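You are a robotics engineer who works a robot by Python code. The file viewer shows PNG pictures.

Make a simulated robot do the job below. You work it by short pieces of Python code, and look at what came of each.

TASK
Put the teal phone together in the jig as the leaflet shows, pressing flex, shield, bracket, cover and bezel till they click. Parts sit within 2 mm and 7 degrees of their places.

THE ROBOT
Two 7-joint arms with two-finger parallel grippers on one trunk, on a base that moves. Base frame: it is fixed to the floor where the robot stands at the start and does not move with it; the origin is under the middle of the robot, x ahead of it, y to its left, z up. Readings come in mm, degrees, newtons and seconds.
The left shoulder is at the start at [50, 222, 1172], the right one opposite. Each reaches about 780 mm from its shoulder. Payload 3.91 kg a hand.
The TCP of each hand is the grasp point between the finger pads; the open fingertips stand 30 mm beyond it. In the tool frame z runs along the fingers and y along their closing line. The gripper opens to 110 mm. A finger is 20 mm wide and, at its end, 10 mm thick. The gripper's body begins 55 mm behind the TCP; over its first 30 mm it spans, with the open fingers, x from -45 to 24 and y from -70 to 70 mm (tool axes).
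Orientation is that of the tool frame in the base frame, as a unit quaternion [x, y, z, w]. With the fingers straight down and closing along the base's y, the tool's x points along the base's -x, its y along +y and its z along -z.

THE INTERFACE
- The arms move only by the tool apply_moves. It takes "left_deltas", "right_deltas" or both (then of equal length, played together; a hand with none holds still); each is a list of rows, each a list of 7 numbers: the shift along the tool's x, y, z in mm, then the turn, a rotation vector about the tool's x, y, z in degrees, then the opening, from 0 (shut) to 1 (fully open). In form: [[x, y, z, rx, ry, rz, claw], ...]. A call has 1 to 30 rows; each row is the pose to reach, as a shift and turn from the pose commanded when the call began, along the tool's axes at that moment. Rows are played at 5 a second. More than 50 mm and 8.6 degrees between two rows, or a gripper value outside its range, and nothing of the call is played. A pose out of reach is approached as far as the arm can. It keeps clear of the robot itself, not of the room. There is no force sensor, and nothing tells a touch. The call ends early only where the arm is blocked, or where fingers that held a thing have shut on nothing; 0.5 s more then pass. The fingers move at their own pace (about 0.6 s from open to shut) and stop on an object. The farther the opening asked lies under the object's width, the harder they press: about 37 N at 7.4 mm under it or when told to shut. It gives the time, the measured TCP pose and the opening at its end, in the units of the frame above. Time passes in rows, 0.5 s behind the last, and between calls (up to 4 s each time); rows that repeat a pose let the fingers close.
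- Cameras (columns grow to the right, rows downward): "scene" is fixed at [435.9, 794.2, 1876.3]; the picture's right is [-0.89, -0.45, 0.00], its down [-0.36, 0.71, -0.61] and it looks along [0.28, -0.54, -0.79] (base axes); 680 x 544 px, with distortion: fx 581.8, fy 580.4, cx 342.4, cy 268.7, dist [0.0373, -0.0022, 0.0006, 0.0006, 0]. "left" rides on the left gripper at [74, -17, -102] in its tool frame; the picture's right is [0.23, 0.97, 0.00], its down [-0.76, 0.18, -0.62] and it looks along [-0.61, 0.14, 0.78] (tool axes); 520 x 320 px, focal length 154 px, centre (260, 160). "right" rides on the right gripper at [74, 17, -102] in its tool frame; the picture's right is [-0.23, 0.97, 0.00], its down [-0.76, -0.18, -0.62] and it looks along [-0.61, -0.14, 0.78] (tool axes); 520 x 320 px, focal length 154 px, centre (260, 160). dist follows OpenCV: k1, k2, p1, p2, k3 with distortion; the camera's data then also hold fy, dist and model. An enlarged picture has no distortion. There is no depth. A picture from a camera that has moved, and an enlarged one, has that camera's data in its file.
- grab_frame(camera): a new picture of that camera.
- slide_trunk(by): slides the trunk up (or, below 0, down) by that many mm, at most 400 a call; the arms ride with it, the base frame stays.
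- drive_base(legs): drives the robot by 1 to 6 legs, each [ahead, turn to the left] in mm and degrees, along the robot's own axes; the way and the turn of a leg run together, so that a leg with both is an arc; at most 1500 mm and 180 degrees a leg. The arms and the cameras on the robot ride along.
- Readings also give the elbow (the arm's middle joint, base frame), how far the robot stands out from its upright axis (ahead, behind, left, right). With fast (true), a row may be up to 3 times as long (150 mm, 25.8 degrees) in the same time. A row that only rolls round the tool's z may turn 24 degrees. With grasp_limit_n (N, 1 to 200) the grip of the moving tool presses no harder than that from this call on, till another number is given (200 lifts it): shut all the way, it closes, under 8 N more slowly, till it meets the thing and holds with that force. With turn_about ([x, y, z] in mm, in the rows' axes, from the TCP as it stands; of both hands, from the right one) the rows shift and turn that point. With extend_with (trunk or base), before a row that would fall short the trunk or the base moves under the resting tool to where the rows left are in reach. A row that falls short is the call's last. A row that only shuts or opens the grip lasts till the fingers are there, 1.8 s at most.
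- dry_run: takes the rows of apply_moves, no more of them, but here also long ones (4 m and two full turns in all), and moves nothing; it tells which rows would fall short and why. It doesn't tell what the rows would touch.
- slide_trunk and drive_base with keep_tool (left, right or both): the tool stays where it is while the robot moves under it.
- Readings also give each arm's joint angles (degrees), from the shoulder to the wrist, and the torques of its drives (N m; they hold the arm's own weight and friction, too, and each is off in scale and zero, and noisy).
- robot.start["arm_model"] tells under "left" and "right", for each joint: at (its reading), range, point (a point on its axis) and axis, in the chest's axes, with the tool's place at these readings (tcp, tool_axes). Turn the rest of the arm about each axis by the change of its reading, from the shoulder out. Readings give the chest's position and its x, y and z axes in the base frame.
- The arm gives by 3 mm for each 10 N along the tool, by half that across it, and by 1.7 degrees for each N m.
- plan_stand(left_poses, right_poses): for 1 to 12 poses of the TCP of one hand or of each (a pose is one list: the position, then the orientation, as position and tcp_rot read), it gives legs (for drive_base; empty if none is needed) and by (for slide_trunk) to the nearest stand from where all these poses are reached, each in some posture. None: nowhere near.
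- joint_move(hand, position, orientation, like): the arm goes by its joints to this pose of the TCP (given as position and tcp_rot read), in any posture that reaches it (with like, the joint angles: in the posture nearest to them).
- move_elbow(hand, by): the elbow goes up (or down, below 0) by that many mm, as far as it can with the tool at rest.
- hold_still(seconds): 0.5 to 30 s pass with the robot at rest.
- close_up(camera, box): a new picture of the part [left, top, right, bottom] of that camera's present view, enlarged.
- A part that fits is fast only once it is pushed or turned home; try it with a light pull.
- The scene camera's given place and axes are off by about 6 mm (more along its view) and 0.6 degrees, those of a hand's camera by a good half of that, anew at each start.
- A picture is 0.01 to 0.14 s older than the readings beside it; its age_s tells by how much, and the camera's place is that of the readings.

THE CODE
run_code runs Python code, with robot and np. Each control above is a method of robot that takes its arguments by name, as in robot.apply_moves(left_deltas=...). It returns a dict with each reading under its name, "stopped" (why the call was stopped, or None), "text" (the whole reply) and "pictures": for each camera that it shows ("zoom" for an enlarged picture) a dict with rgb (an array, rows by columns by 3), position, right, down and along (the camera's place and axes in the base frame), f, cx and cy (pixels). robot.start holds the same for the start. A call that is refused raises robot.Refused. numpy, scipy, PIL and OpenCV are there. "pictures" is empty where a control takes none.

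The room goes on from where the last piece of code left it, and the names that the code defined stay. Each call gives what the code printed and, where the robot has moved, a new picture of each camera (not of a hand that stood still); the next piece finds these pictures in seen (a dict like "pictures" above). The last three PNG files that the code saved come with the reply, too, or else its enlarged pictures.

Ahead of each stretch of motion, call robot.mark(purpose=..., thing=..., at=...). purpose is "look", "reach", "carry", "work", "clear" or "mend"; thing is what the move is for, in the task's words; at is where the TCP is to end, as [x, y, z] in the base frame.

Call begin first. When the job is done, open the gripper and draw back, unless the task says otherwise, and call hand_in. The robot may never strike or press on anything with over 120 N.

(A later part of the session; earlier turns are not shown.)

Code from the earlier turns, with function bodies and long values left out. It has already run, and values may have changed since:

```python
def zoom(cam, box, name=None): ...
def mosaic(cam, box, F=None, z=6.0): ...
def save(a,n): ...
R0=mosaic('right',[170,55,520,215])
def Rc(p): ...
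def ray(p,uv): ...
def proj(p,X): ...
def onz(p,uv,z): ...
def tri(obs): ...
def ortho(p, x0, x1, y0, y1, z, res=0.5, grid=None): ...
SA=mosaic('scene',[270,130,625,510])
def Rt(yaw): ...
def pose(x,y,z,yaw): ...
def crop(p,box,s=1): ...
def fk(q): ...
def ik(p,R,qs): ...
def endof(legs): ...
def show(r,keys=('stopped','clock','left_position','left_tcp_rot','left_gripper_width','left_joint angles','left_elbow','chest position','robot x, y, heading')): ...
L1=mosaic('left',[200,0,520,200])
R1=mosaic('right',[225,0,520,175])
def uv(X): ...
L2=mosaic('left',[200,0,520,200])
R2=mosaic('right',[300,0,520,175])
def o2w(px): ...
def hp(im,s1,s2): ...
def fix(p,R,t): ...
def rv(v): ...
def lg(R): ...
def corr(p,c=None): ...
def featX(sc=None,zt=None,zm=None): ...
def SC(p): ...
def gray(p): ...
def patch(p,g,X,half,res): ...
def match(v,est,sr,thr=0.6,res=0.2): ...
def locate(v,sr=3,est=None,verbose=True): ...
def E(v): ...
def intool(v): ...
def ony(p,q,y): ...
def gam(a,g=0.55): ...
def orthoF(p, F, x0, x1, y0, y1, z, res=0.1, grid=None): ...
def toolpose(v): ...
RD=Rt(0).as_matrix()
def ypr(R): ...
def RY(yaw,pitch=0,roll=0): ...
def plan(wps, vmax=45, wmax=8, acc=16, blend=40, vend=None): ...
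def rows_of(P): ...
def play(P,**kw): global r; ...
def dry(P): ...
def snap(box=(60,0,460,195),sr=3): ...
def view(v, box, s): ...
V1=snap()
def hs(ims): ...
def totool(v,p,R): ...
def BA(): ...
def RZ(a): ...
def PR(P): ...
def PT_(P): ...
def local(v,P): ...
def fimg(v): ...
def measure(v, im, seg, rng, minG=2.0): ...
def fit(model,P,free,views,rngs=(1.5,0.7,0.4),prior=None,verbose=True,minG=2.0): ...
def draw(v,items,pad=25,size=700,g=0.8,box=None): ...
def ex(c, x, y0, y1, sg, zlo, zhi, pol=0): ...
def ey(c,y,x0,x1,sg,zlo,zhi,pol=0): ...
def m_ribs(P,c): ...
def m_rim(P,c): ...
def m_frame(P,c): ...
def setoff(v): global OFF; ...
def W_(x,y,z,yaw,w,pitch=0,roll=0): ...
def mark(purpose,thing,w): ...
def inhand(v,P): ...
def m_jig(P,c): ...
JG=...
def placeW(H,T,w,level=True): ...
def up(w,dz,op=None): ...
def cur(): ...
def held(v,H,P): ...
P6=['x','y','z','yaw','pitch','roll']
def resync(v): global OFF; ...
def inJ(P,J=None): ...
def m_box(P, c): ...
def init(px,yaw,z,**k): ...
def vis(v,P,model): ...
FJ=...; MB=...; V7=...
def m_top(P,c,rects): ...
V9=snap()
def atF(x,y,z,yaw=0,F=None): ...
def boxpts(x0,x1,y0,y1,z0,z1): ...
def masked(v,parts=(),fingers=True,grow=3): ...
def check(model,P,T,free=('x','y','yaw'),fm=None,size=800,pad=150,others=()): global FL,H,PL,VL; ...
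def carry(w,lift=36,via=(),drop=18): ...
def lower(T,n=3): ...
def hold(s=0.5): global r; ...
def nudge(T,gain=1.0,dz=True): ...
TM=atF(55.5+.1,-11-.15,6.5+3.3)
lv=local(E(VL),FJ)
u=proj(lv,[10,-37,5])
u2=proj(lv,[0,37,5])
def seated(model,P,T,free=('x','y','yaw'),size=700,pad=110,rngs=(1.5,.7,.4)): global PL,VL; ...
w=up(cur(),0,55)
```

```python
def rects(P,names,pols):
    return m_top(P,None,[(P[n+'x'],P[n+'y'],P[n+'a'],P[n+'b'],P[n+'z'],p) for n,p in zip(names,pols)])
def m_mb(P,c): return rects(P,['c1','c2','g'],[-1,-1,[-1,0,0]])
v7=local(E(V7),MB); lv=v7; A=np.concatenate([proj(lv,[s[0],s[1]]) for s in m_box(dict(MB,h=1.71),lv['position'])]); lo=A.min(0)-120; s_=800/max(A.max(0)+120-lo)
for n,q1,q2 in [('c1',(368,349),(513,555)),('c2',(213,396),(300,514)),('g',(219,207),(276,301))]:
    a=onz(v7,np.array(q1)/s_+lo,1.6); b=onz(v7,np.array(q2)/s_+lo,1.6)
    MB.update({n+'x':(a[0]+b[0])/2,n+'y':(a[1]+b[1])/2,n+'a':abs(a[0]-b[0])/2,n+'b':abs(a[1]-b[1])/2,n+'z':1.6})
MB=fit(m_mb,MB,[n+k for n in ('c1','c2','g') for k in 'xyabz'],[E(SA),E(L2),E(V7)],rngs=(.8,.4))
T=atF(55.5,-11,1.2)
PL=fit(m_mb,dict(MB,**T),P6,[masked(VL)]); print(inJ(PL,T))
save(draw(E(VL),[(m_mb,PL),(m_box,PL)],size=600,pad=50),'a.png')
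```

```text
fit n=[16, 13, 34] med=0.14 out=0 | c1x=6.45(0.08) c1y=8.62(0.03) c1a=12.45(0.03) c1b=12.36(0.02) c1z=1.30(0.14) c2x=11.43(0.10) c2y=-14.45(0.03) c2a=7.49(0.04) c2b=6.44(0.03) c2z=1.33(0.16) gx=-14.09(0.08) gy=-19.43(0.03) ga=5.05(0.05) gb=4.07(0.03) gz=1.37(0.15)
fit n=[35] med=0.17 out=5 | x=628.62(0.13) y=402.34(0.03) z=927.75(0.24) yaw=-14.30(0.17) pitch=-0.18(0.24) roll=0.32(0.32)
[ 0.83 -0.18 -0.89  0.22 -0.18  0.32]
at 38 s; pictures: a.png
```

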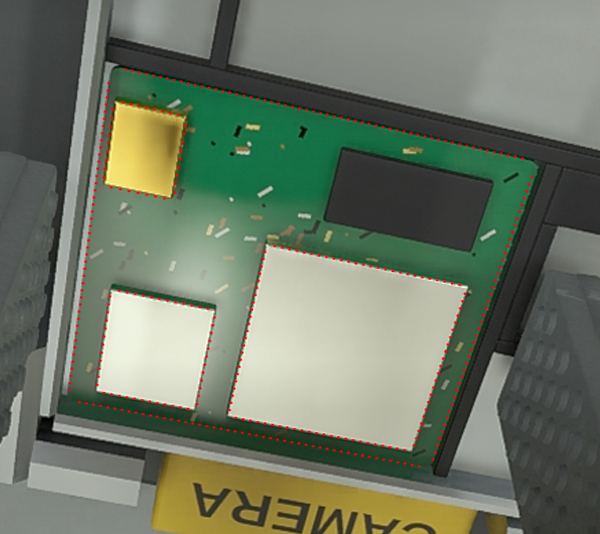

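```python
def initc(pxs,z,h,**k):
    # corners in the first top view; first->second corner gives the part's +x
    X=np.array([onz(E(SA),proj(SA,o2w(q)),z) for q in pxs]); c=X.mean(0); d=(X[1]-X[0]+X[2]-X[3])/2; e=(X[2]-X[1]+X[3]-X[0])/2
    return dict(dict(x=c[0],y=c[1],z=z,yaw=np.degrees(np.arctan2(d[1],d[0])),pitch=0.,roll=0.,a=np.linalg.norm(d)/2,b=np.linalg.norm(e)/2,h=h),**k)
PARTS=dict(
 red=initc([(1050,648),(1076,640),(1066,615),(1040,623)],910.1,4,pol=[-.3,1,1]),
 gold=initc([(1371,313),(1395,291),(1374,267),(1347,289)],910.1,4,pol=[0,0,1]),
 spk=initc([(755,252),(788,220),(759,187),(725,219)],909.6,3.5,pol=1),
 sub=initc([(1033,556),(1025,511),(1099,498),(1107,541)],907.3,1.2,pol=[1,.5,-.7]),
 batt=initc([(869,613),(918,474),(1018,508),(971,645)],918,4,pol=-1),
 brk=initc([(916,394),(931,347),(1054,387),(1038,434)],915,1,pol=[0,1,-1],m=3),
 shd=initc([(1159,323),(1185,247),(1271,275),(1245,352)],915,1,pol=[-.5,1,1],m=3),
 cov=initc([(679,569),(771,290),(904,333),(810,612)],915,1,pol=[1,0,-.3],m=6),
 bez=initc([(1206,437),(1273,480),(1293,449),(1227,406)],908.1,2,pol=1,m=3))
VS=dict(red=[SA,L1,L2,R0,R2],gold=[SA,L2,R1,R2],spk=[SA,L2,V7,V9],sub=[SA,L1,L2,R0,R2],batt=[SA,L2,R0,R2],brk=[SA,R0,R2,V1],shd=[SA,L1,L2,R2],cov=[SA,L1,L2,V1],bez=[SA,L1,L2,R0,R2])
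ims=[]
for n,P in PARTS.items():
    print(n,end=' '); PARTS[n]=fit(m_box,P,['x','y','z','yaw','a','b','h'],[E(v) for v in VS[n]],rngs=(2,1,.5),prior=dict(h=.7))
    ims.append([draw(E(v),[(m_box,PARTS[n])],size=300,pad=12) for v in (VS[n][0],VS[n][2])])
def vs_(ims):
    w=max(i.shape[1] for i in ims); return np.vstack([np.pad(i,((0,0),(0,w-i.shape[1]),(0,0))) for i in ims])
save(vs_([hs(sum(ims[i:i+3],[])) for i in (0,3,6)]),'a.png')
```

```text
red fit n=[4, 4, 4, 4, 6] med=0.23 out=0 | x=566.79(0.11) y=-58.90(0.07) z=910.27(0.23) yaw=-65.46(1.76) a=7.36(0.08) b=7.17(0.15) h=3.77(0.34)
gold fit n=[4, 4, 4, 4] med=0.17 out=0 | x=756.27(0.15) y=-232.13(0.11) z=910.05(0.26) yaw=-49.00(5.00) a=9.25(0.22) b=9.33(0.19) h=3.71(0.47)
spk fit n=[8, 6, 28, 29] med=0.03 out=0 | x=795.42(0.02) y=107.10(0.05) z=909.61(0.17) yaw=-48.30(0.06) a=13.43(0.05) b=12.90(0.02) h=2.76(0.24)
sub fit n=[10, 8, 8, 6, 14] med=0.12 out=0 | x=625.94(0.05) y=-65.88(0.05) z=906.94(0.10) yaw=11.61(0.20) a=13.03(0.06) b=20.56(0.06) h=0.62(0.15)
batt fit n=[29, 25, 18, 30] med=0.16 out=2 | x=605.26(0.04) y=10.95(0.02) z=918.47(0.10) yaw=-18.45(0.05) a=40.41(0.06) b=28.78(0.08) h=4.13(0.20)
brk fit n=[16, 10, 25, 23] med=0.22 out=1 | x=699.58(0.05) y=-14.66(0.05) z=914.81(0.15) yaw=-18.49(0.07) a=12.94(0.12) b=34.94(0.15) h=0.99(0.32)
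shd fit n=[16, 10, 10, 14] med=0.13 out=5 | x=749.08(0.09) y=-141.07(0.06) z=914.94(0.15) yaw=-18.54(0.19) a=22.41(0.15) b=24.35(0.10) h=0.34(0.31)
cov fit n=[38, 36, 35, 22] med=0.19 out=6 | x=665.83(0.03) y=91.94(0.03) z=915.50(0.13) yaw=-18.46(0.02) a=80.77(0.09) b=37.74(0.09) h=2.16(0.33)
bez fit n=[8, 6, 6, 6, 10] med=0.19 out=0 | x=672.29(0.12) y=-167.03(0.08) z=908.19(0.26) yaw=-124.20(0.32) a=20.90(0.14) b=9.86(0.17) h=1.87(0.45)
at 38 s; pictures: a.png
```

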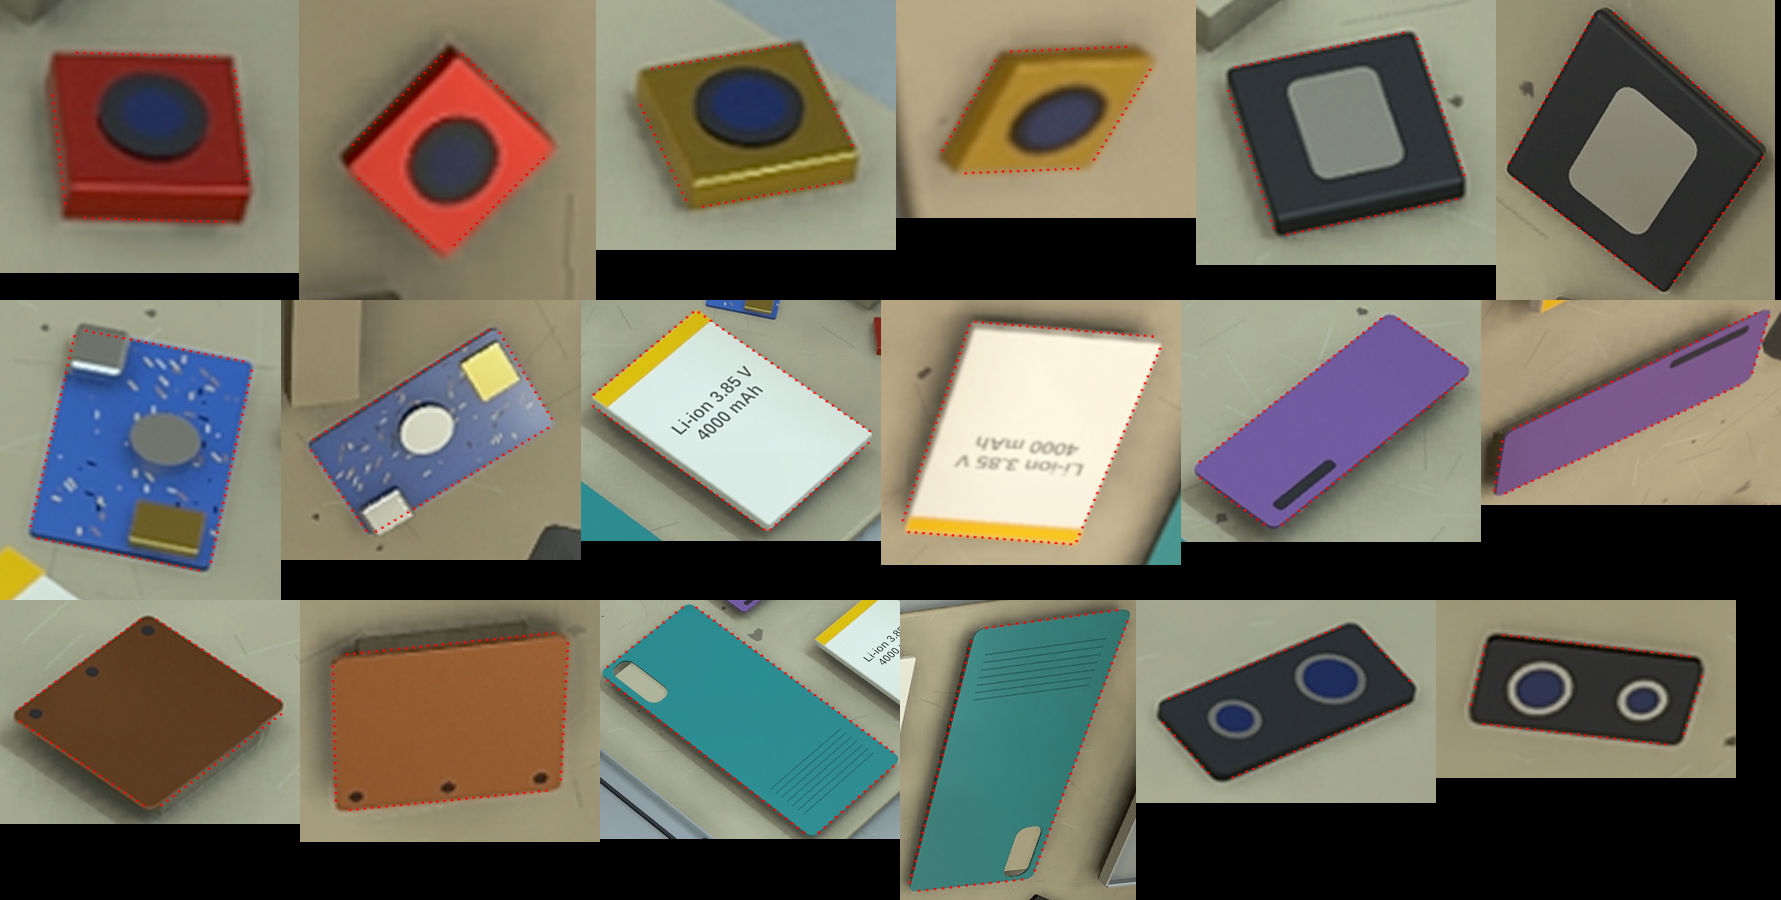

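```python
def m_rim(P,c):
    b,h=P['b'],P['hw']
    return [ex(c,80,-20,20,1,h,h,0) if False else None,ex(c,-82,-20,-7,-1,h,h,-1),ex(c,-82,7,20,-1,h,h,-1),ey(c,b,-64,62,1,h,h,-1),ey(c,-b,-64,62,-1,h,h,-1)]
TIP=31.1
def grip_at(P,dx=0,dy=0): return PT_(P)+RZ(P['yaw'])@[dx,dy,0]
def reach(w,lift=30,via=(),drop=18): return play(plan([up(cur(),lift)]+list(via)+[up(w,drop),w],blend=22,acc=14,vend=7))
RED=PARTS['red']; RED.update(a=7.4,b=7.4,yaw=-64.5)
OFF=np.zeros(7); w=W_(RED['x'],RED['y'],951,RED['yaw'],24)
mark('reach','red camera',w); reach(w)
V10=snap(); S3=mosaic('scene',[300,360,450,500])
RED=fit(m_box,RED,['x','y','z','yaw','a','b','h'],[E(SA),E(L2),E(R0),masked(V10)],rngs=(1,.5))
T=atF(55.5,-11,1.2); MBJ=fit(m_mb,dict(MB,**T),P6,[masked(VL),E(S3)]); print('main board',inJ(MBJ,T))
save(hs([draw(E(V10),[(m_box,RED)],size=700,pad=190),draw(E(S3),[(m_mb,MBJ)],size=700,pad=70)]),'a.png')
```

```text
rows 16 cmd [566.79 -58.9  951.  ] -64.5 | read [568.1, -59.6, 950.7] [-64.27   0.06   0.1 ] w 25.4 q [99.6, 73.3, -107.4, 122.1, 87.9, -81.8, 23.3] tq [6.41, -1.71, 6.89, 0.98, -0.02, 0.03, -0.05] chest [100.7, -69.9, 1171.8]
locate n=47 med=0.33 px; shift from reported [ 0.83 -0.22  0.61] [-0.07 -0.04 -0.03]
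seen tool [567.97 -60.88 949.92] [-64.45  -0.01  -0.01]  minus cmd [ 1.19 -1.97 -1.08] [ 0.05 -0.01 -0.01]
fit n=[4, 4, 4, 10] med=0.13 out=0 | x=566.95(0.07) y=-58.89(0.08) z=909.86(0.31) yaw=-64.78(0.42) a=7.52(0.11) b=7.33(0.05) h=3.39(0.44)
fit n=[36, 20] med=0.20 out=4 | x=628.27(0.05) y=402.37(0.03) z=928.35(0.10) yaw=-14.49(0.13) pitch=0.13(0.18) roll=-0.05(0.25)
main board [ 0.49 -0.24 -0.29  0.03  0.13 -0.05]
at 42 s; pictures: scene, left, a.png
```

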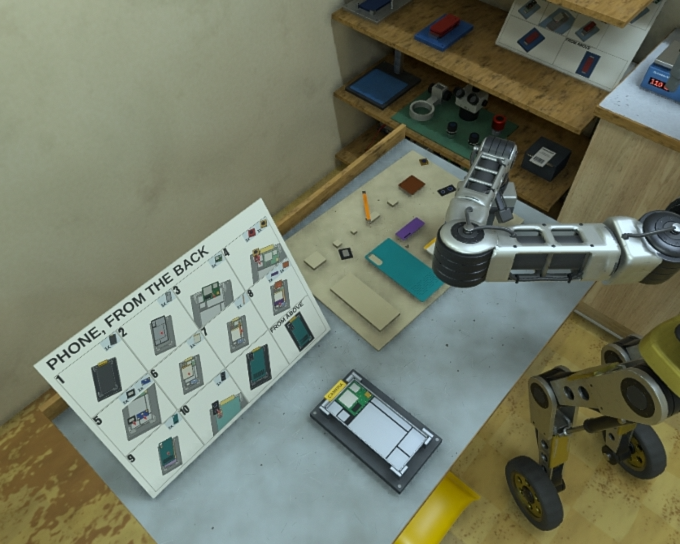

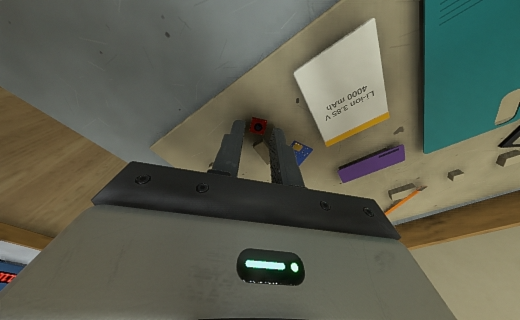

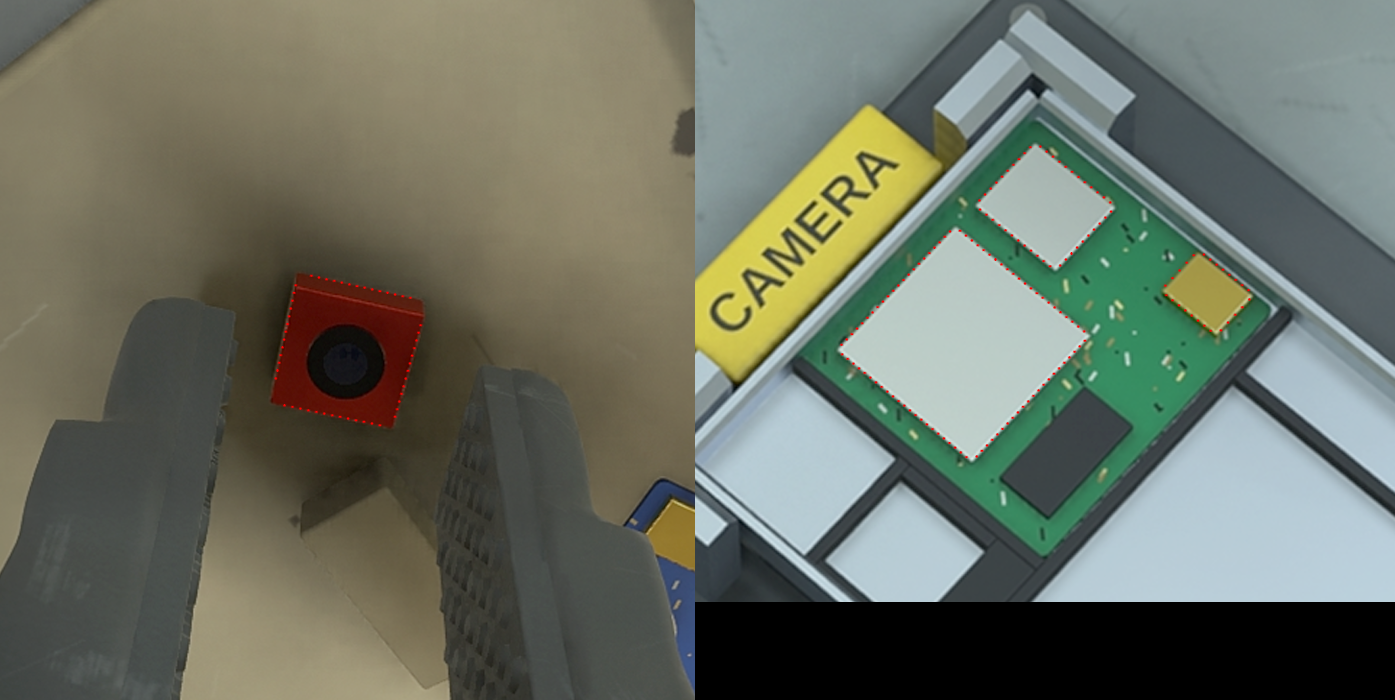

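```python
def circ(x,y,z,r_,pol,n=12):
    S=[]
    for k in range(n):
        a0,a1=2*np.pi*(k-.25)/n,2*np.pi*(k+.25)/n; am=(a0+a1)/2
        S.append(([x+r_*np.cos(a0),y+r_*np.sin(a0),z],[x+r_*np.cos(a1),y+r_*np.sin(a1),z],[np.cos(am),np.sin(am),0],pol))
    return S
def cyl(c,x,y,z0,z1,r_,pol,n=12):
    return [a if (np.array(c)-a[0])@np.array(a[2])>0 else b for a,b in zip(circ(x,y,z0,r_,pol,n),circ(x,y,z1,r_,pol,n))]
def m_cam(P,c): return m_box(P,c)+cyl(c,0,0,0,P['top'],P['lr'],[1,0,0])
RED.update(z=910.0,h=3.9,a=7.4,b=7.4,top=0.8,lr=4.4)
RED=fit(m_cam,RED,['x','y','z','h','yaw','top','lr'],[E(SA),E(L2),E(R0),masked(V10)],rngs=(1,.5))
setoff(V10)
def descend_grip(w,force=10):
    play(list(plan([w],acc=6,vend=3.5))+[w,up(w,0,0),up(w,0,0),up(w,0,0)],grasp_limit_n=force)
g=grip_at(RED,1.8); w=W_(g[0],g[1],906.1+1.0+TIP,RED['yaw'],24)
mark('reach','red camera',w); descend_grip(w)
V11=snap(); P1=fit(m_cam,RED,['x','y','yaw'],[masked(V11)],rngs=(2,1,.5)); H=inhand(V11,P1); print(H[0],lg(H[1]@RD))
save(draw(E(V11),[(m_cam,P1)],size=600,pad=70),'a.png')
```

```text
fit n=[16, 16, 16, 22] med=0.24 out=0 | x=566.94(0.04) y=-58.95(0.04) z=910.02(0.10) h=3.89(0.12) yaw=-64.70(0.54) top=1.27(0.14) lr=4.35(0.03)
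rows 8 cmd [566.52 -58.6  939.28] -64.75 | read [568.0, -60.2, 939.1] [-64.84   0.06   0.1 ] w 14.2 q [98.1, 73.3, -108.0, 122.0, 86.5, -80.2, 22.9] tq [6.76, -2.12, 6.86, 1.16, 0.02, -0.01, -0.03] chest [100.6, -69.9, 1171.8]
locate n=42 med=0.40 px; shift from reported [ 1.43 -0.59  0.36] [0.01 0.01 0.02]
seen tool [567.69 -59.68 938.8 ] [-64.93  -0.03  -0.01]  minus cmd [ 1.17 -1.08 -0.48] [-0.18 -0.05 -0.02]
fit n=[17] med=0.21 out=0 | x=567.25(0.04) y=-59.00(0.03) yaw=-64.64(0.62)
[ 0.82 -0.11 28.78] [-0.01  0.03 -0.29]
at 44 s; pictures: scene, left, a.png
```

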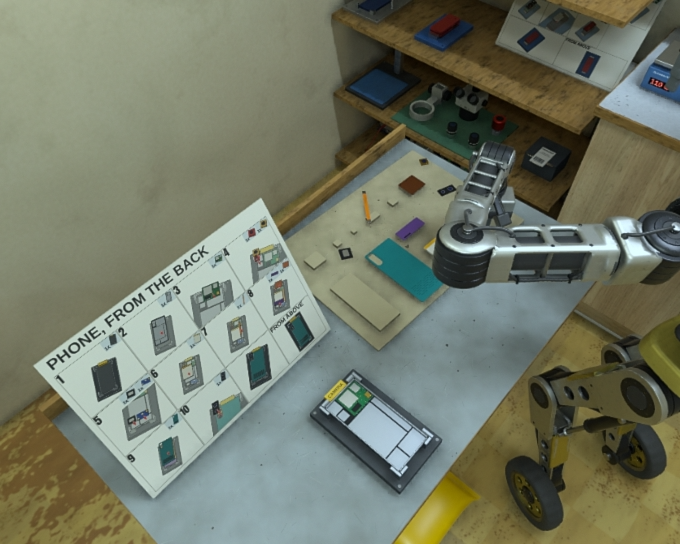

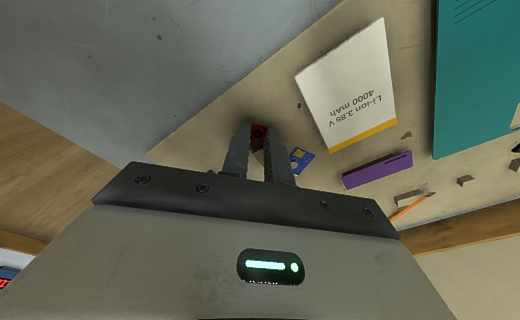

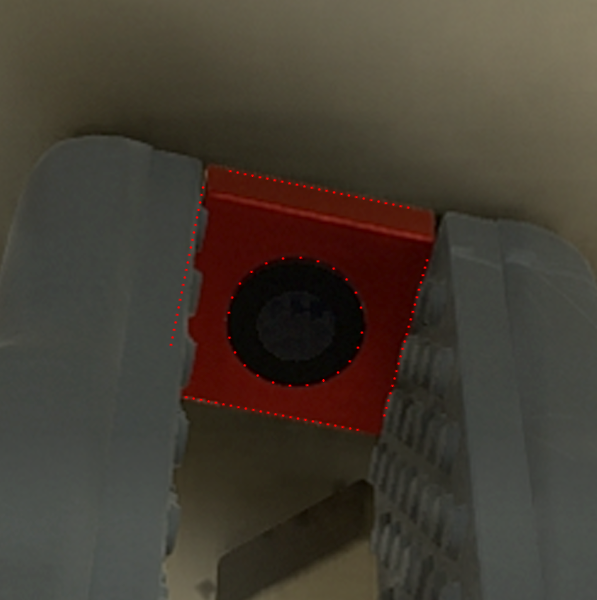

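```python
def liftcheck(model,P,name,dz=4):
    w=up(cur(),dz); mark('carry',name,w); play(plan([w],acc=3))
    v=snap(); Q=fit(model,held(v,H,P),['x','y','yaw'],[masked(v)],rngs=(2.5,1,.5)); d=inhand(v,Q)[0]-H[0]; print('slip',d)
    save(draw(E(v),[(model,held(v,H,P))],size=600,pad=70),'a.png')
    return np.linalg.norm(d)<0.3
RED['yaw']=P1['yaw']; P1['yaw']=ypr(toolpose(V11)[1])[0]; H=inhand(V11,P1)
if liftcheck(m_cam,RED,'red camera'):
    TR=atF(48,26,2.4+TIP-H[0][2],-90)
    OFF=np.array([-.7,0,0,0,0,0,0.])
    w=up(placeW(H,TR,0),6); mark('carry','red camera',w); carry(w,lift=42)
    check(m_cam,RED,TR,pad=200)
```

```text
rows 3 cmd [566.52 -58.6  943.28] -64.75 | read [567.8, -57.9, 944.4] [-64.84   0.06   0.1 ] w 14.2 q [98.5, 73.6, -107.6, 122.3, 87.0, -80.9, 22.8] tq [7.06, -2.21, 7.06, 1.09, 0.07, -0.05, -0.03] chest [100.6, -69.8, 1171.8]
locate n=45 med=0.57 px; shift from reported [ 0.41 -0.55 -0.8 ] [-0.    0.03 -0.11]
seen tool [567.25 -58.63 943.23] [-64.94  -0.02  -0.02]  minus cmd [ 0.73 -0.03 -0.05] [-0.18 -0.04 -0.03]
fit n=[17] med=0.30 out=0 | x=566.81(0.04) y=-57.98(0.03) yaw=-64.71(0.67)
slip [-0.03  0.    0.  ]
rows 20 cmd [630.48 439.61 966.94] -104.52 | read [630.4, 440.4, 966.6] [-104.54    0.09    0.07] w 14.2 q [103.3, 119.2, -94.7, 67.7, 81.3, -93.9, -116.9] tq [-2.27, -4.76, 6.7, 2.03, -0.02, 0.05, -0.06] chest [101.2, -69.1, 1172.3]
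locate n=70 med=0.32 px; shift from reported [1.64 0.72 0.34] [-0.04  0.05  0.01]
seen tool [630.14 439.87 966.58] [-104.53   -0.05   -0.09]  minus cmd [-0.33  0.26 -0.36] [-0.01 -0.05 -0.09]
fit n=[17] med=0.45 out=2 | x=630.25(0.08) y=440.66(0.03) yaw=-104.91(0.81)
in hand [ 0.82 -0.05 28.78] change [ 0.    0.06 -0.  ] [0.   0.   0.38]
fit n=[74] med=0.27 out=0 | x=576.89(0.02) y=427.07(0.01) yaw=-14.68(0.02)
frame moved [ 0.06 -0.21 -0.16] | part - target [-0.32  0.3   5.64 -0.39 -0.02 -0.08] | tips over floor 9.14
at 50 s; pictures: scene, left, a.png
```

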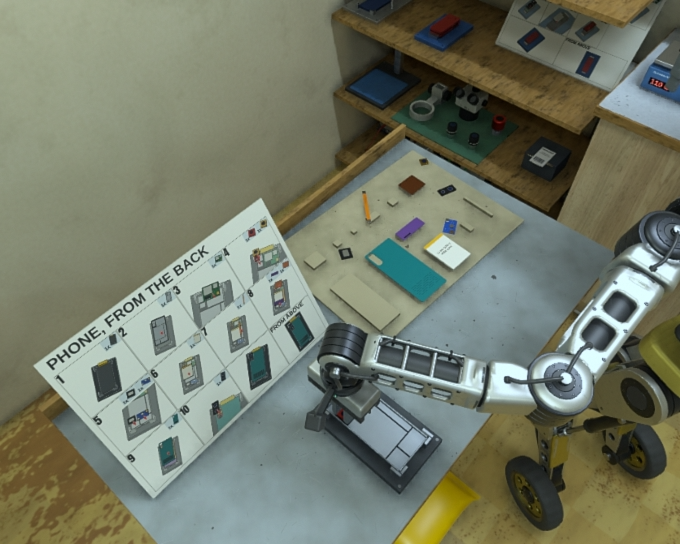

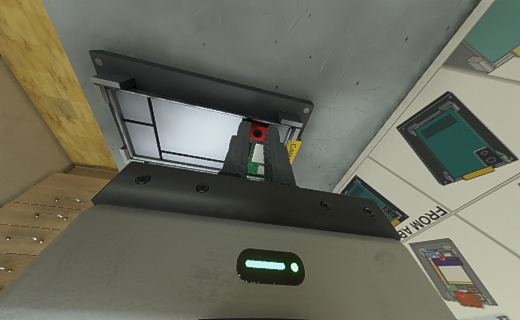

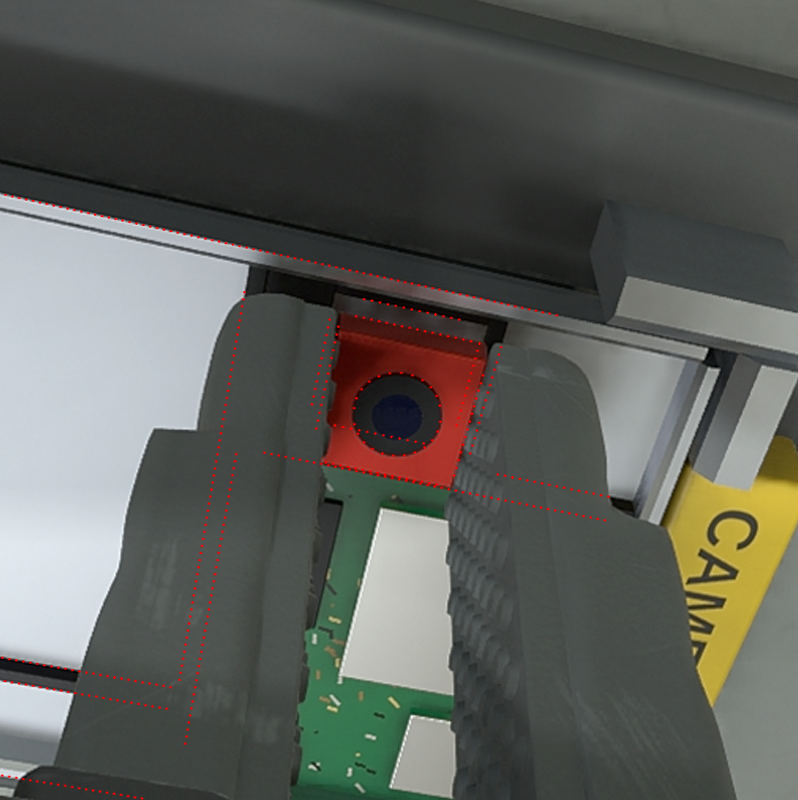

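```python
def m_ribs2(P,c):
    S=m_ribs(P,c); S[4]=None; S[9]=None; return S
def m_fr2(P,c): return m_ribs2(P,c)+m_rim(P,c)
a=fit(m_fr2,FJ,['x','y','yaw'],[E(S3)],rngs=(.8,.4)); print(inJ(a,FJ))
b=fit(m_ribs2,FJ,['x','y','z','yaw'],[masked(VL,[PL],grow=6)],rngs=(.8,.4)); print(inJ(b,FJ))
j=fit(m_jig,JG,['x','y','yaw'],[masked(VL,[PL,dict(FJ,z=FJ['z']+5,a=82,b=38,h=8.5)],grow=6)],rngs=(.8,.4)); print(inJ(j,JG))
save(draw(E(VL),[(m_fr2,FJ)],size=1200,pad=30),'a.png')
```

```text
fit n=[88] med=0.18 out=0 | x=576.91(0.02) y=427.04(0.02) yaw=-14.67(0.03)
[ 0.09 -0.23  0.   -0.15  0.    0.  ]
fit n=[56] med=0.30 out=0 | x=577.05(0.10) y=427.14(0.07) z=927.63(0.13) yaw=-14.70(0.03)
[ 0.19 -0.1   0.19 -0.18  0.    0.  ]
fit n=[33] med=0.15 out=0 | x=576.42(0.02) y=427.43(0.01) yaw=-14.52(0.01)
[ 0.01 -0.02  0.   -0.    0.    0.  ]
at 50 s; pictures: a.png
```

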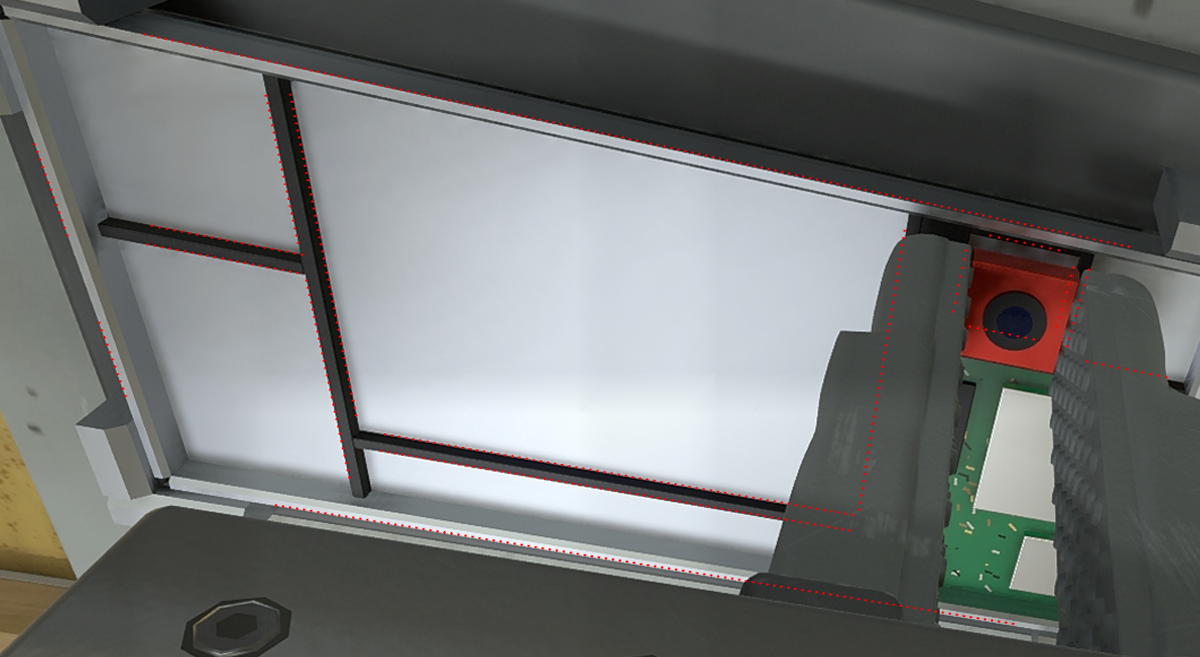

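```python
FJ.update(x=a['x'],y=a['y'],yaw=a['yaw']); m_frame=m_fr2
def squareH():
    global H
    R=H[1]@RD; k=np.round(lg(R)[2]/90)*90 if abs(lg(R)[2])<135 else 180
    H=(H[0],RZ(k)@RD.T)
squareH(); PL=held(VL,H,RED)
TR=atF(48,25.9,3.9+2.6,-90)
w,P=lower(TR); mark('carry','red camera',w); play(P)
check(m_cam,RED,TR,free=('x','y'),pad=120,size=600)
```

```text
rows 3 cmd [630.14 438.88 963.08] -104.66 | read [630.1, 438.9, 963.2] [-104.54    0.09    0.07] w 14.2 q [103.5, 119.3, -95.5, 67.9, 81.4, -93.2, -116.7] tq [-2.07, -5.53, 6.74, 1.93, 0.02, 0.03, -0.01] chest [101.2, -69.0, 1172.3]
locate n=67 med=0.35 px; shift from reported [ 0.33 -0.92 -0.64] [-0.02  0.02 -0.06]
seen tool [630.17 439.26 962.78] [-104.51   -0.03   -0.04]  minus cmd [ 0.04  0.37 -0.3 ] [ 0.15 -0.03 -0.04]
fit n=[17] med=0.47 out=2 | x=630.29(0.07) y=440.05(0.03)
in hand [ 0.81 -0.06 28.78] change [-0.02 -0.01  0.  ] [-0.  0. -0.]
fit n=[72] med=0.28 out=0 | x=576.89(0.02) y=427.07(0.02) yaw=-14.68(0.02)
frame moved [-0.03  0.02 -0.01] | part - target [-0.2   0.35  0.06  0.16 -0.03 -0.04] | tips over floor 5.34
at 51 s; pictures: scene, left, a.png
```

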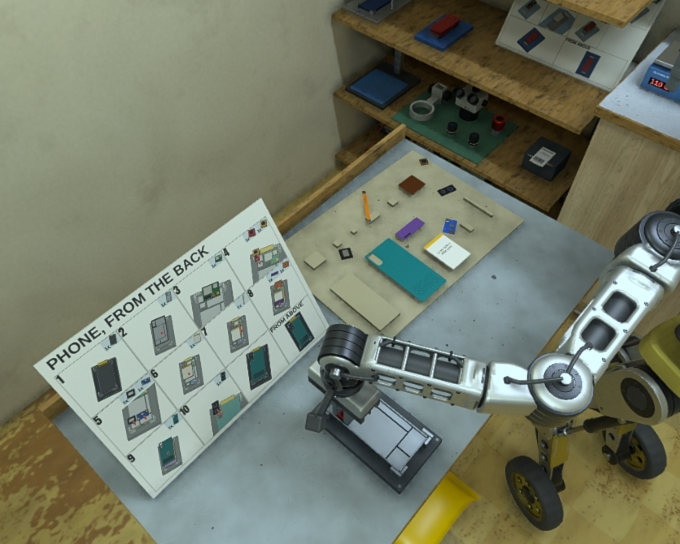

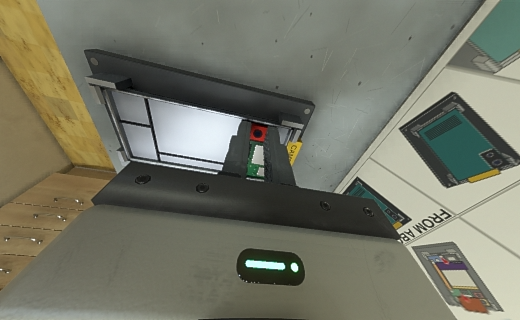

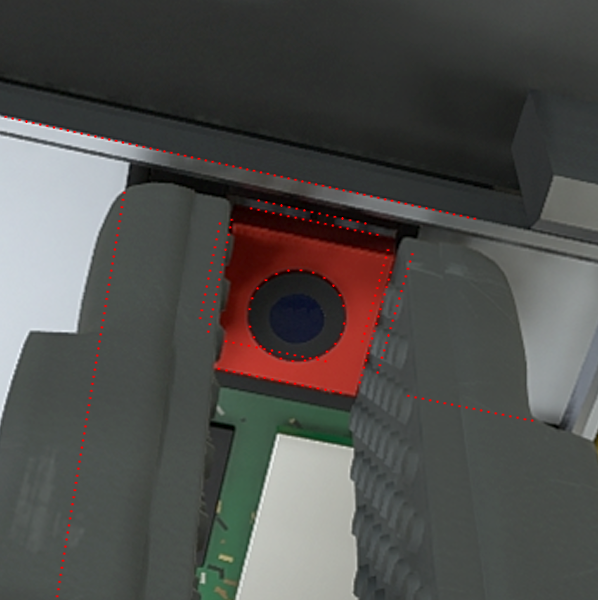

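```python
TR=atF(48,25.9,3.9+1.0,-90)
nudge(TR,0.9)
check(m_cam,RED,TR,free=('x','y'),pad=120,size=600)
if np.abs(inJ(PL,TR)[:2]).max()<0.45:
    w=up(cur(),0,20); mark('clear','red camera',w); play([w])
    seated(m_cam,RED,atF(48,26,3.9,-90),size=500)
```

```text
rows 2 cmd [629.79 438.79 961.42] -104.8 | read [629.7, 439.0, 962.3] [-104.54    0.09    0.07] w 14.2 q [103.6, 119.3, -95.9, 67.9, 81.5, -93.0, -116.7] tq [-2.04, -5.53, 6.77, 1.79, 0.0, 0.02, -0.04] chest [101.2, -69.1, 1172.3]
locate n=64 med=0.28 px; shift from reported [-0.39 -0.44 -0.29] [-0.02 -0.08  0.11]
seen tool [630.24 439.13 961.13] [-104.52   -0.02   -0.03]  minus cmd [ 0.44  0.34 -0.29] [ 0.28 -0.02 -0.03]
fit n=[17] med=0.44 out=2 | x=630.37(0.08) y=439.93(0.03)
in hand [ 0.82 -0.05 28.78] change [ 0.01  0.01 -0.  ] [ 0. -0. -0.]
fit n=[73] med=0.28 out=0 | x=576.90(0.02) y=427.09(0.02) yaw=-14.70(0.02)
frame moved [-0.03  0.04 -0.02] | part - target [-0.1   0.45  0.01  0.15 -0.02 -0.03] | tips over floor 3.69
at 51 s; pictures: scene, a.png
```

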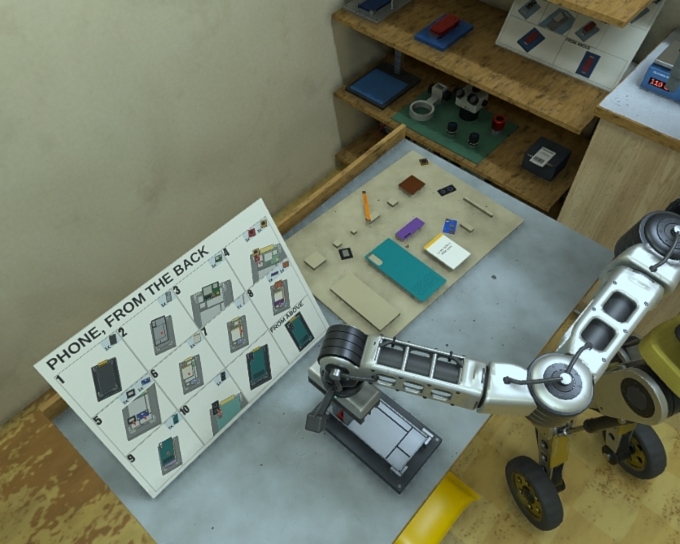

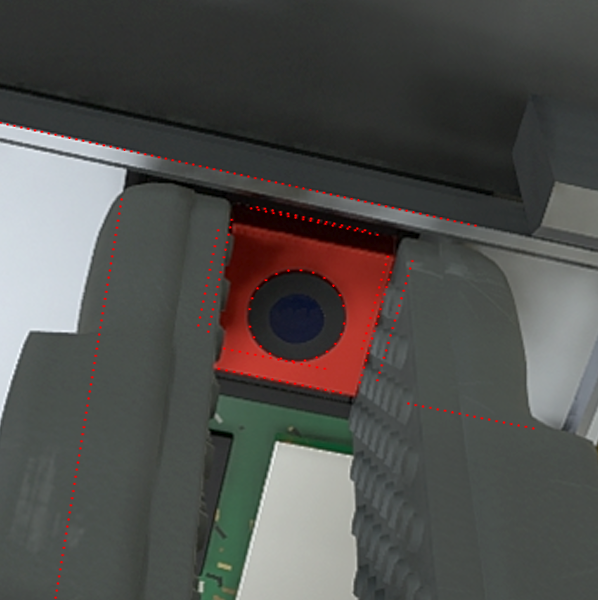

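```python
w=up(cur(),0,20); mark('clear','red camera',w); play([w])
seated(m_cam,RED,atF(48,26,3.9,-90),size=500); VR=VL; im1=draw(E(VL),[(m_cam,PL)],size=450,pad=60)
GOLD=PARTS['gold']; GOLD.update(a=9.4,b=9.4,yaw=-48.4,z=910.0,h=3.9,top=1.25,lr=5.6)
def m_gold(P,c): return m_box(P,c)+cyl(c,0,0,0,P['top'],P['lr'],[1,1,0])
if np.abs(inJ(PL,atF(48,26,3.9,-90))[:2]).max()<0.8:
    OFF=np.array([.5,-1,0,0,0,0,0]); g=grip_at(GOLD,-12.5); w=W_(g[0],g[1],951,GOLD['yaw'],28)
    mark('reach','gold camera',w); reach(w)
    V12=snap(); S3=mosaic('scene',[300,360,450,500])
    GOLD=fit(m_gold,GOLD,['x','y','z','yaw','a','b','h','top','lr'],[E(SA),E(L2),E(R2),masked(V12)],rngs=(1,.5))
    T=atF(48,26,3.9,-90); REDJ=fit(m_cam,dict(RED,**T),['x','y','z','yaw'],[masked(VR),E(S3)],rngs=(1,.5)); print('red',inJ(REDJ,T))
    save(hs([im1,draw(E(V12),[(m_gold,GOLD)],size=600,pad=150),draw(E(S3),[(m_cam,REDJ)],size=500,pad=50)]),'a.png')
```

```text
rows 1 cmd [629.79 438.79 961.42] -104.8 | read [629.7, 438.9, 962.2] [-104.95    0.02    0.16] w 20.1 q [103.6, 119.3, -95.9, 67.9, 81.5, -93.0, -117.3] tq [-2.8, -5.84, 6.99, 1.76, -0.02, 0.0, -0.02] chest [101.2, -69.1, 1172.3]
locate n=63 med=0.29 px; shift from reported [-0.39 -1.49  0.23] [-0.01 -0.11  0.04]
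seen tool [630.29 439.09 961.06] [-105.04   -0.03   -0.01]  minus cmd [ 0.5   0.3  -0.35] [-0.24 -0.03 -0.01]
fit n=[22] med=0.52 out=5 | x=630.44(0.04) y=440.25(0.03) yaw=-103.97(1.02)
part - place [-0.34  0.43  0.    0.7   0.    0.  ]
rows 21 cmd [ 747.47 -221.79  951.  ] -48.4 | read [749.1, -221.9, 951.5] [-48.52   0.26   0.01] w 26.6 q [91.8, 29.4, -102.2, 46.2, 99.1, -83.1, 6.7] tq [13.95, -1.0, 5.52, 0.08, 0.07, -0.04, -0.07] chest [101.2, -68.3, 1169.6]
locate n=11 med=0.43 px; shift from reported [ 0.87 -0.4  -0.93] [ 0.   -0.01  0.1 ]
seen tool [ 748.97 -222.15  950.55] [-48.46   0.06  -0.18]  minus cmd [ 1.5  -0.36 -0.45] [-0.06  0.06 -0.18]
fit n=[16, 16, 16, 24] med=0.21 out=0 | x=756.18(0.05) y=-232.14(0.04) z=910.35(0.11) yaw=-48.47(0.34) a=9.13(0.07) b=9.21(0.03) h=4.35(0.22) top=0.86(0.15) lr=5.96(0.04)
fit n=[22, 16] med=0.38 out=6 | x=630.39(0.03) y=440.24(0.10) z=931.44(0.19) yaw=-104.46(0.90)
red [-0.31  0.4   0.09  0.21  0.    0.  ]
at 56 s; pictures: scene, left, a.png
```

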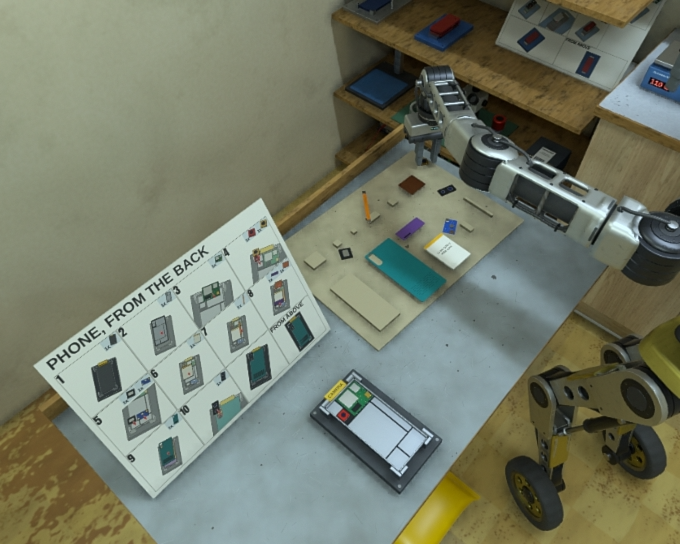

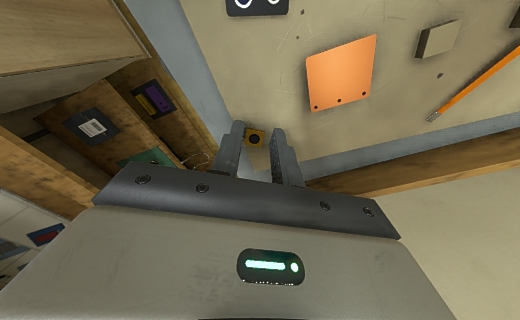

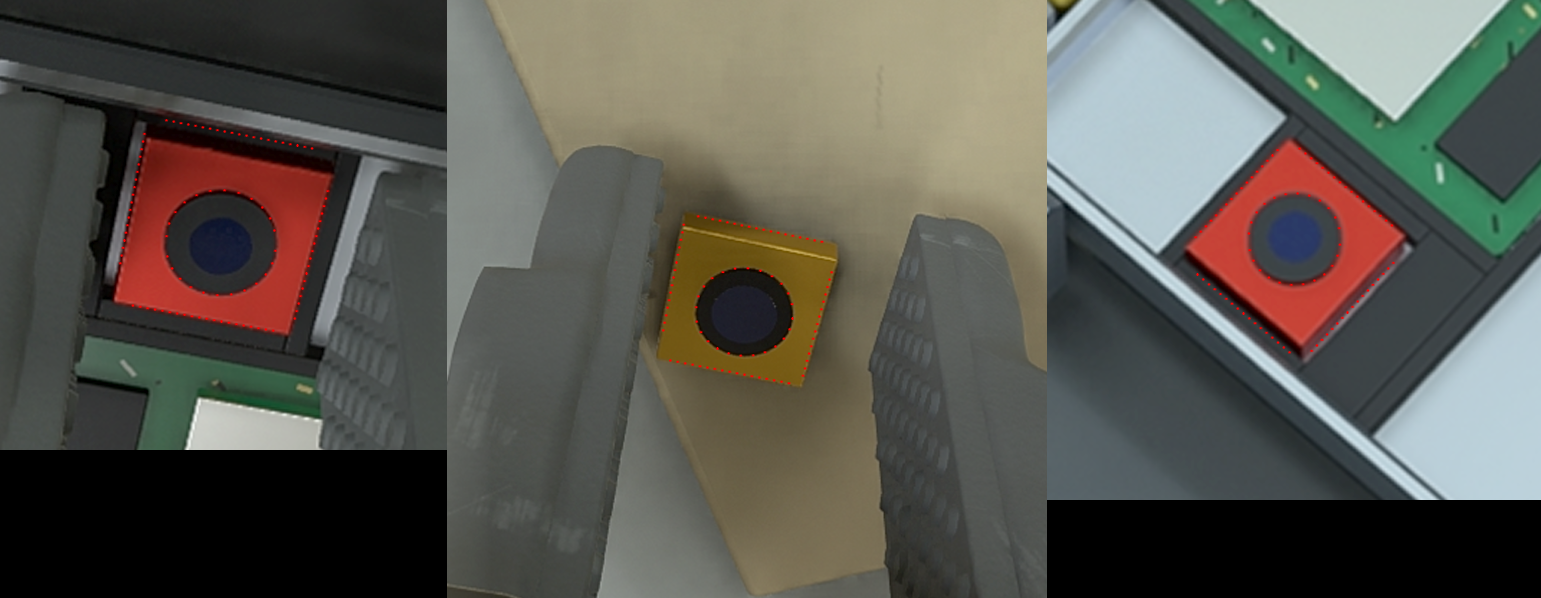

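```python
GOLD.update(a=9.2,b=9.2,z=910.3,h=4.2,top=.85)
setoff(V12)
g=grip_at(GOLD,-12.6); w=W_(g[0],g[1],906.1+0.8+TIP,GOLD['yaw'],28)
mark('reach','gold camera',w); descend_grip(w)
V13=snap(); P1=fit(m_gold,GOLD,['x','y','yaw'],[masked(V13)],rngs=(2,1,.5)); H=inhand(V13,P1); print(H[0],lg(H[1]@RD))
save(draw(E(V13),[(m_gold,P1)],size=600,pad=90),'a.png')
if abs(lg(H[1]@RD)[2])<1.5 and liftcheck(m_gold,GOLD,'gold camera'):
    squareH()
    TG=atF(68.1,26.1,5.6+TIP-H[0][2])
    OFF=np.array([-.3,.3,0,0,0,0,0.])
    w=up(placeW(H,TG,0),7); mark('carry','gold camera',w); carry(w,lift=42)
    check(m_gold,GOLD,TG,pad=170,size=700)
```

```text
rows 8 cmd [ 746.32 -222.35  938.45] -48.41 | read [746.4, -222.2, 937.8] [-48.52   0.09   0.21] w 18.3 q [91.0, 29.2, -104.1, 46.7, 99.8, -80.9, 7.3] tq [14.06, -0.85, 5.3, -0.24, 0.01, -0.02, -0.04] chest [101.2, -70.1, 1171.6]
locate n=12 med=0.29 px; shift from reported [0.21 0.17 0.07] [-0.22  0.07 -0.05]
seen tool [ 747.18 -222.88  938.33] [-48.47  -0.12   0.03]  minus cmd [ 0.86 -0.53 -0.12] [-0.05 -0.06 -0.15]
fit n=[19] med=0.26 out=0 | x=756.26(0.03) y=-233.08(0.03) yaw=-47.12(0.60)
[-13.6    0.02  28.06] [ 0.03  0.12 -1.34]
rows 3 cmd [ 746.32 -222.35  942.45] -48.41 | read [747.4, -222.6, 943.4] [-48.52   0.09   0.21] w 18.3 q [91.4, 29.3, -103.9, 46.9, 99.8, -81.3, 7.4] tq [14.42, -0.18, 5.41, -0.05, 0.02, -0.07, -0.03] chest [101.2, -70.1, 1171.6]
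locate n=12 med=0.41 px; shift from reported [ 0.85 -0.1   0.27] [-0.08 -0.05 -0.02]
seen tool [ 747.1  -222.84  942.43] [-48.45  -0.11   0.09]  minus cmd [ 0.77 -0.5  -0.02] [-0.03 -0.05 -0.09]
fit n=[19] med=0.18 out=0 | x=756.20(0.03) y=-233.01(0.03) yaw=-47.42(0.50)
slip [0.01 0.01 0.  ]
rows 25 cmd [636.54 438.17 971.14] -14.67 | read [636.3, 438.5, 971.4] [-14.82   0.08  -0.24] w 18.3 q [107.7, 117.8, -94.9, 65.9, 78.2, -96.7, -27.8] tq [-1.9, -8.03, 6.39, 1.95, 0.03, 0.02, -0.06] chest [101.2, -70.1, 1171.7]
locate n=86 med=0.26 px; shift from reported [-0.9  -0.06 -0.06] [ 0.04 -0.03  0.04]
seen tool [636.33 437.92 970.94] [-14.81  -0.01  -0.37]  minus cmd [-0.21 -0.25 -0.2 ] [-0.14 -0.01 -0.37]
fit n=[19] med=0.30 out=4 | x=649.47(0.03) y=434.30(0.04) yaw=-11.87(0.81)
in hand [-13.62   0.04  28.06] change [-0.02  0.02 -0.  ] [-0.   -0.02 -2.94]
fit n=[53] med=0.13 out=2 | x=576.93(0.02) y=427.04(0.01) yaw=-14.66(0.03)
frame moved [0.02 0.   0.01] | part - target [ 0.25 -0.7   6.8   2.8  -0.01 -0.37] | tips over floor 13.5
at 65 s; pictures: scene, left, a.png
```

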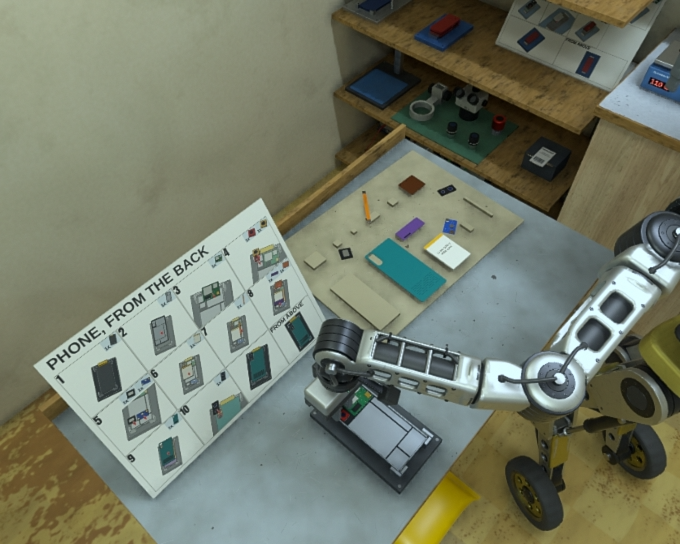

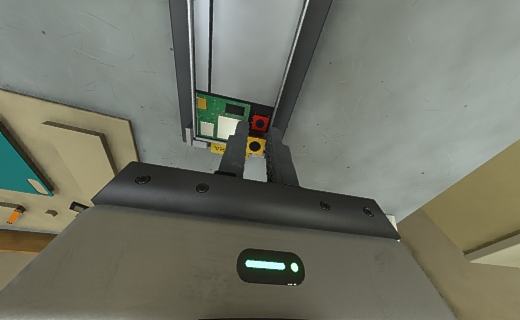

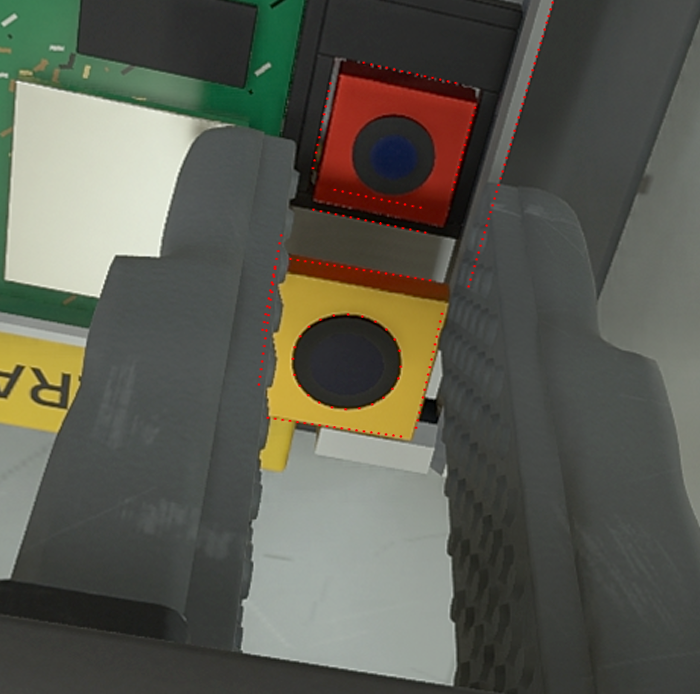

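```python
squareH(); PL=held(VL,H,GOLD)
w,P=lower(TG); mark('carry','gold camera',w); play(P)
check(m_gold,GOLD,TG,free=('x','y'),pad=120,size=500)
```

```text
rows 3 cmd [636.48 438.92 964.34] -14.53 | read [637.1, 438.7, 965.3] [-14.82   0.08  -0.24] w 18.3 q [108.0, 117.9, -96.1, 65.7, 78.5, -95.8, -28.0] tq [-2.33, -6.83, 6.68, 1.88, 0.0, 0.01, -0.06] chest [101.2, -70.0, 1171.7]
locate n=78 med=0.23 px; shift from reported [ 0.4  -1.16 -0.69] [-0.06 -0.    0.07]
seen tool [636.33 438.52 965.21] [-14.79  -0.01  -0.38]  minus cmd [-0.15 -0.4   0.87] [-0.26 -0.01 -0.38]
fit n=[20] med=0.33 out=2 | x=649.42(0.03) y=434.89(0.04)
in hand [-13.58   0.01  28.06] change [ 0.04 -0.02  0.  ] [-0. -0.  0.]
fit n=[51] med=0.19 out=0 | x=576.94(0.02) y=427.02(0.01) yaw=-14.67(0.03)
frame moved [ 0.03 -0.02  0.  ] | part - target [ 0.06 -0.15  1.07 -0.12 -0.01 -0.38] | tips over floor 7.77
at 66 s; pictures: scene, left, a.png
```

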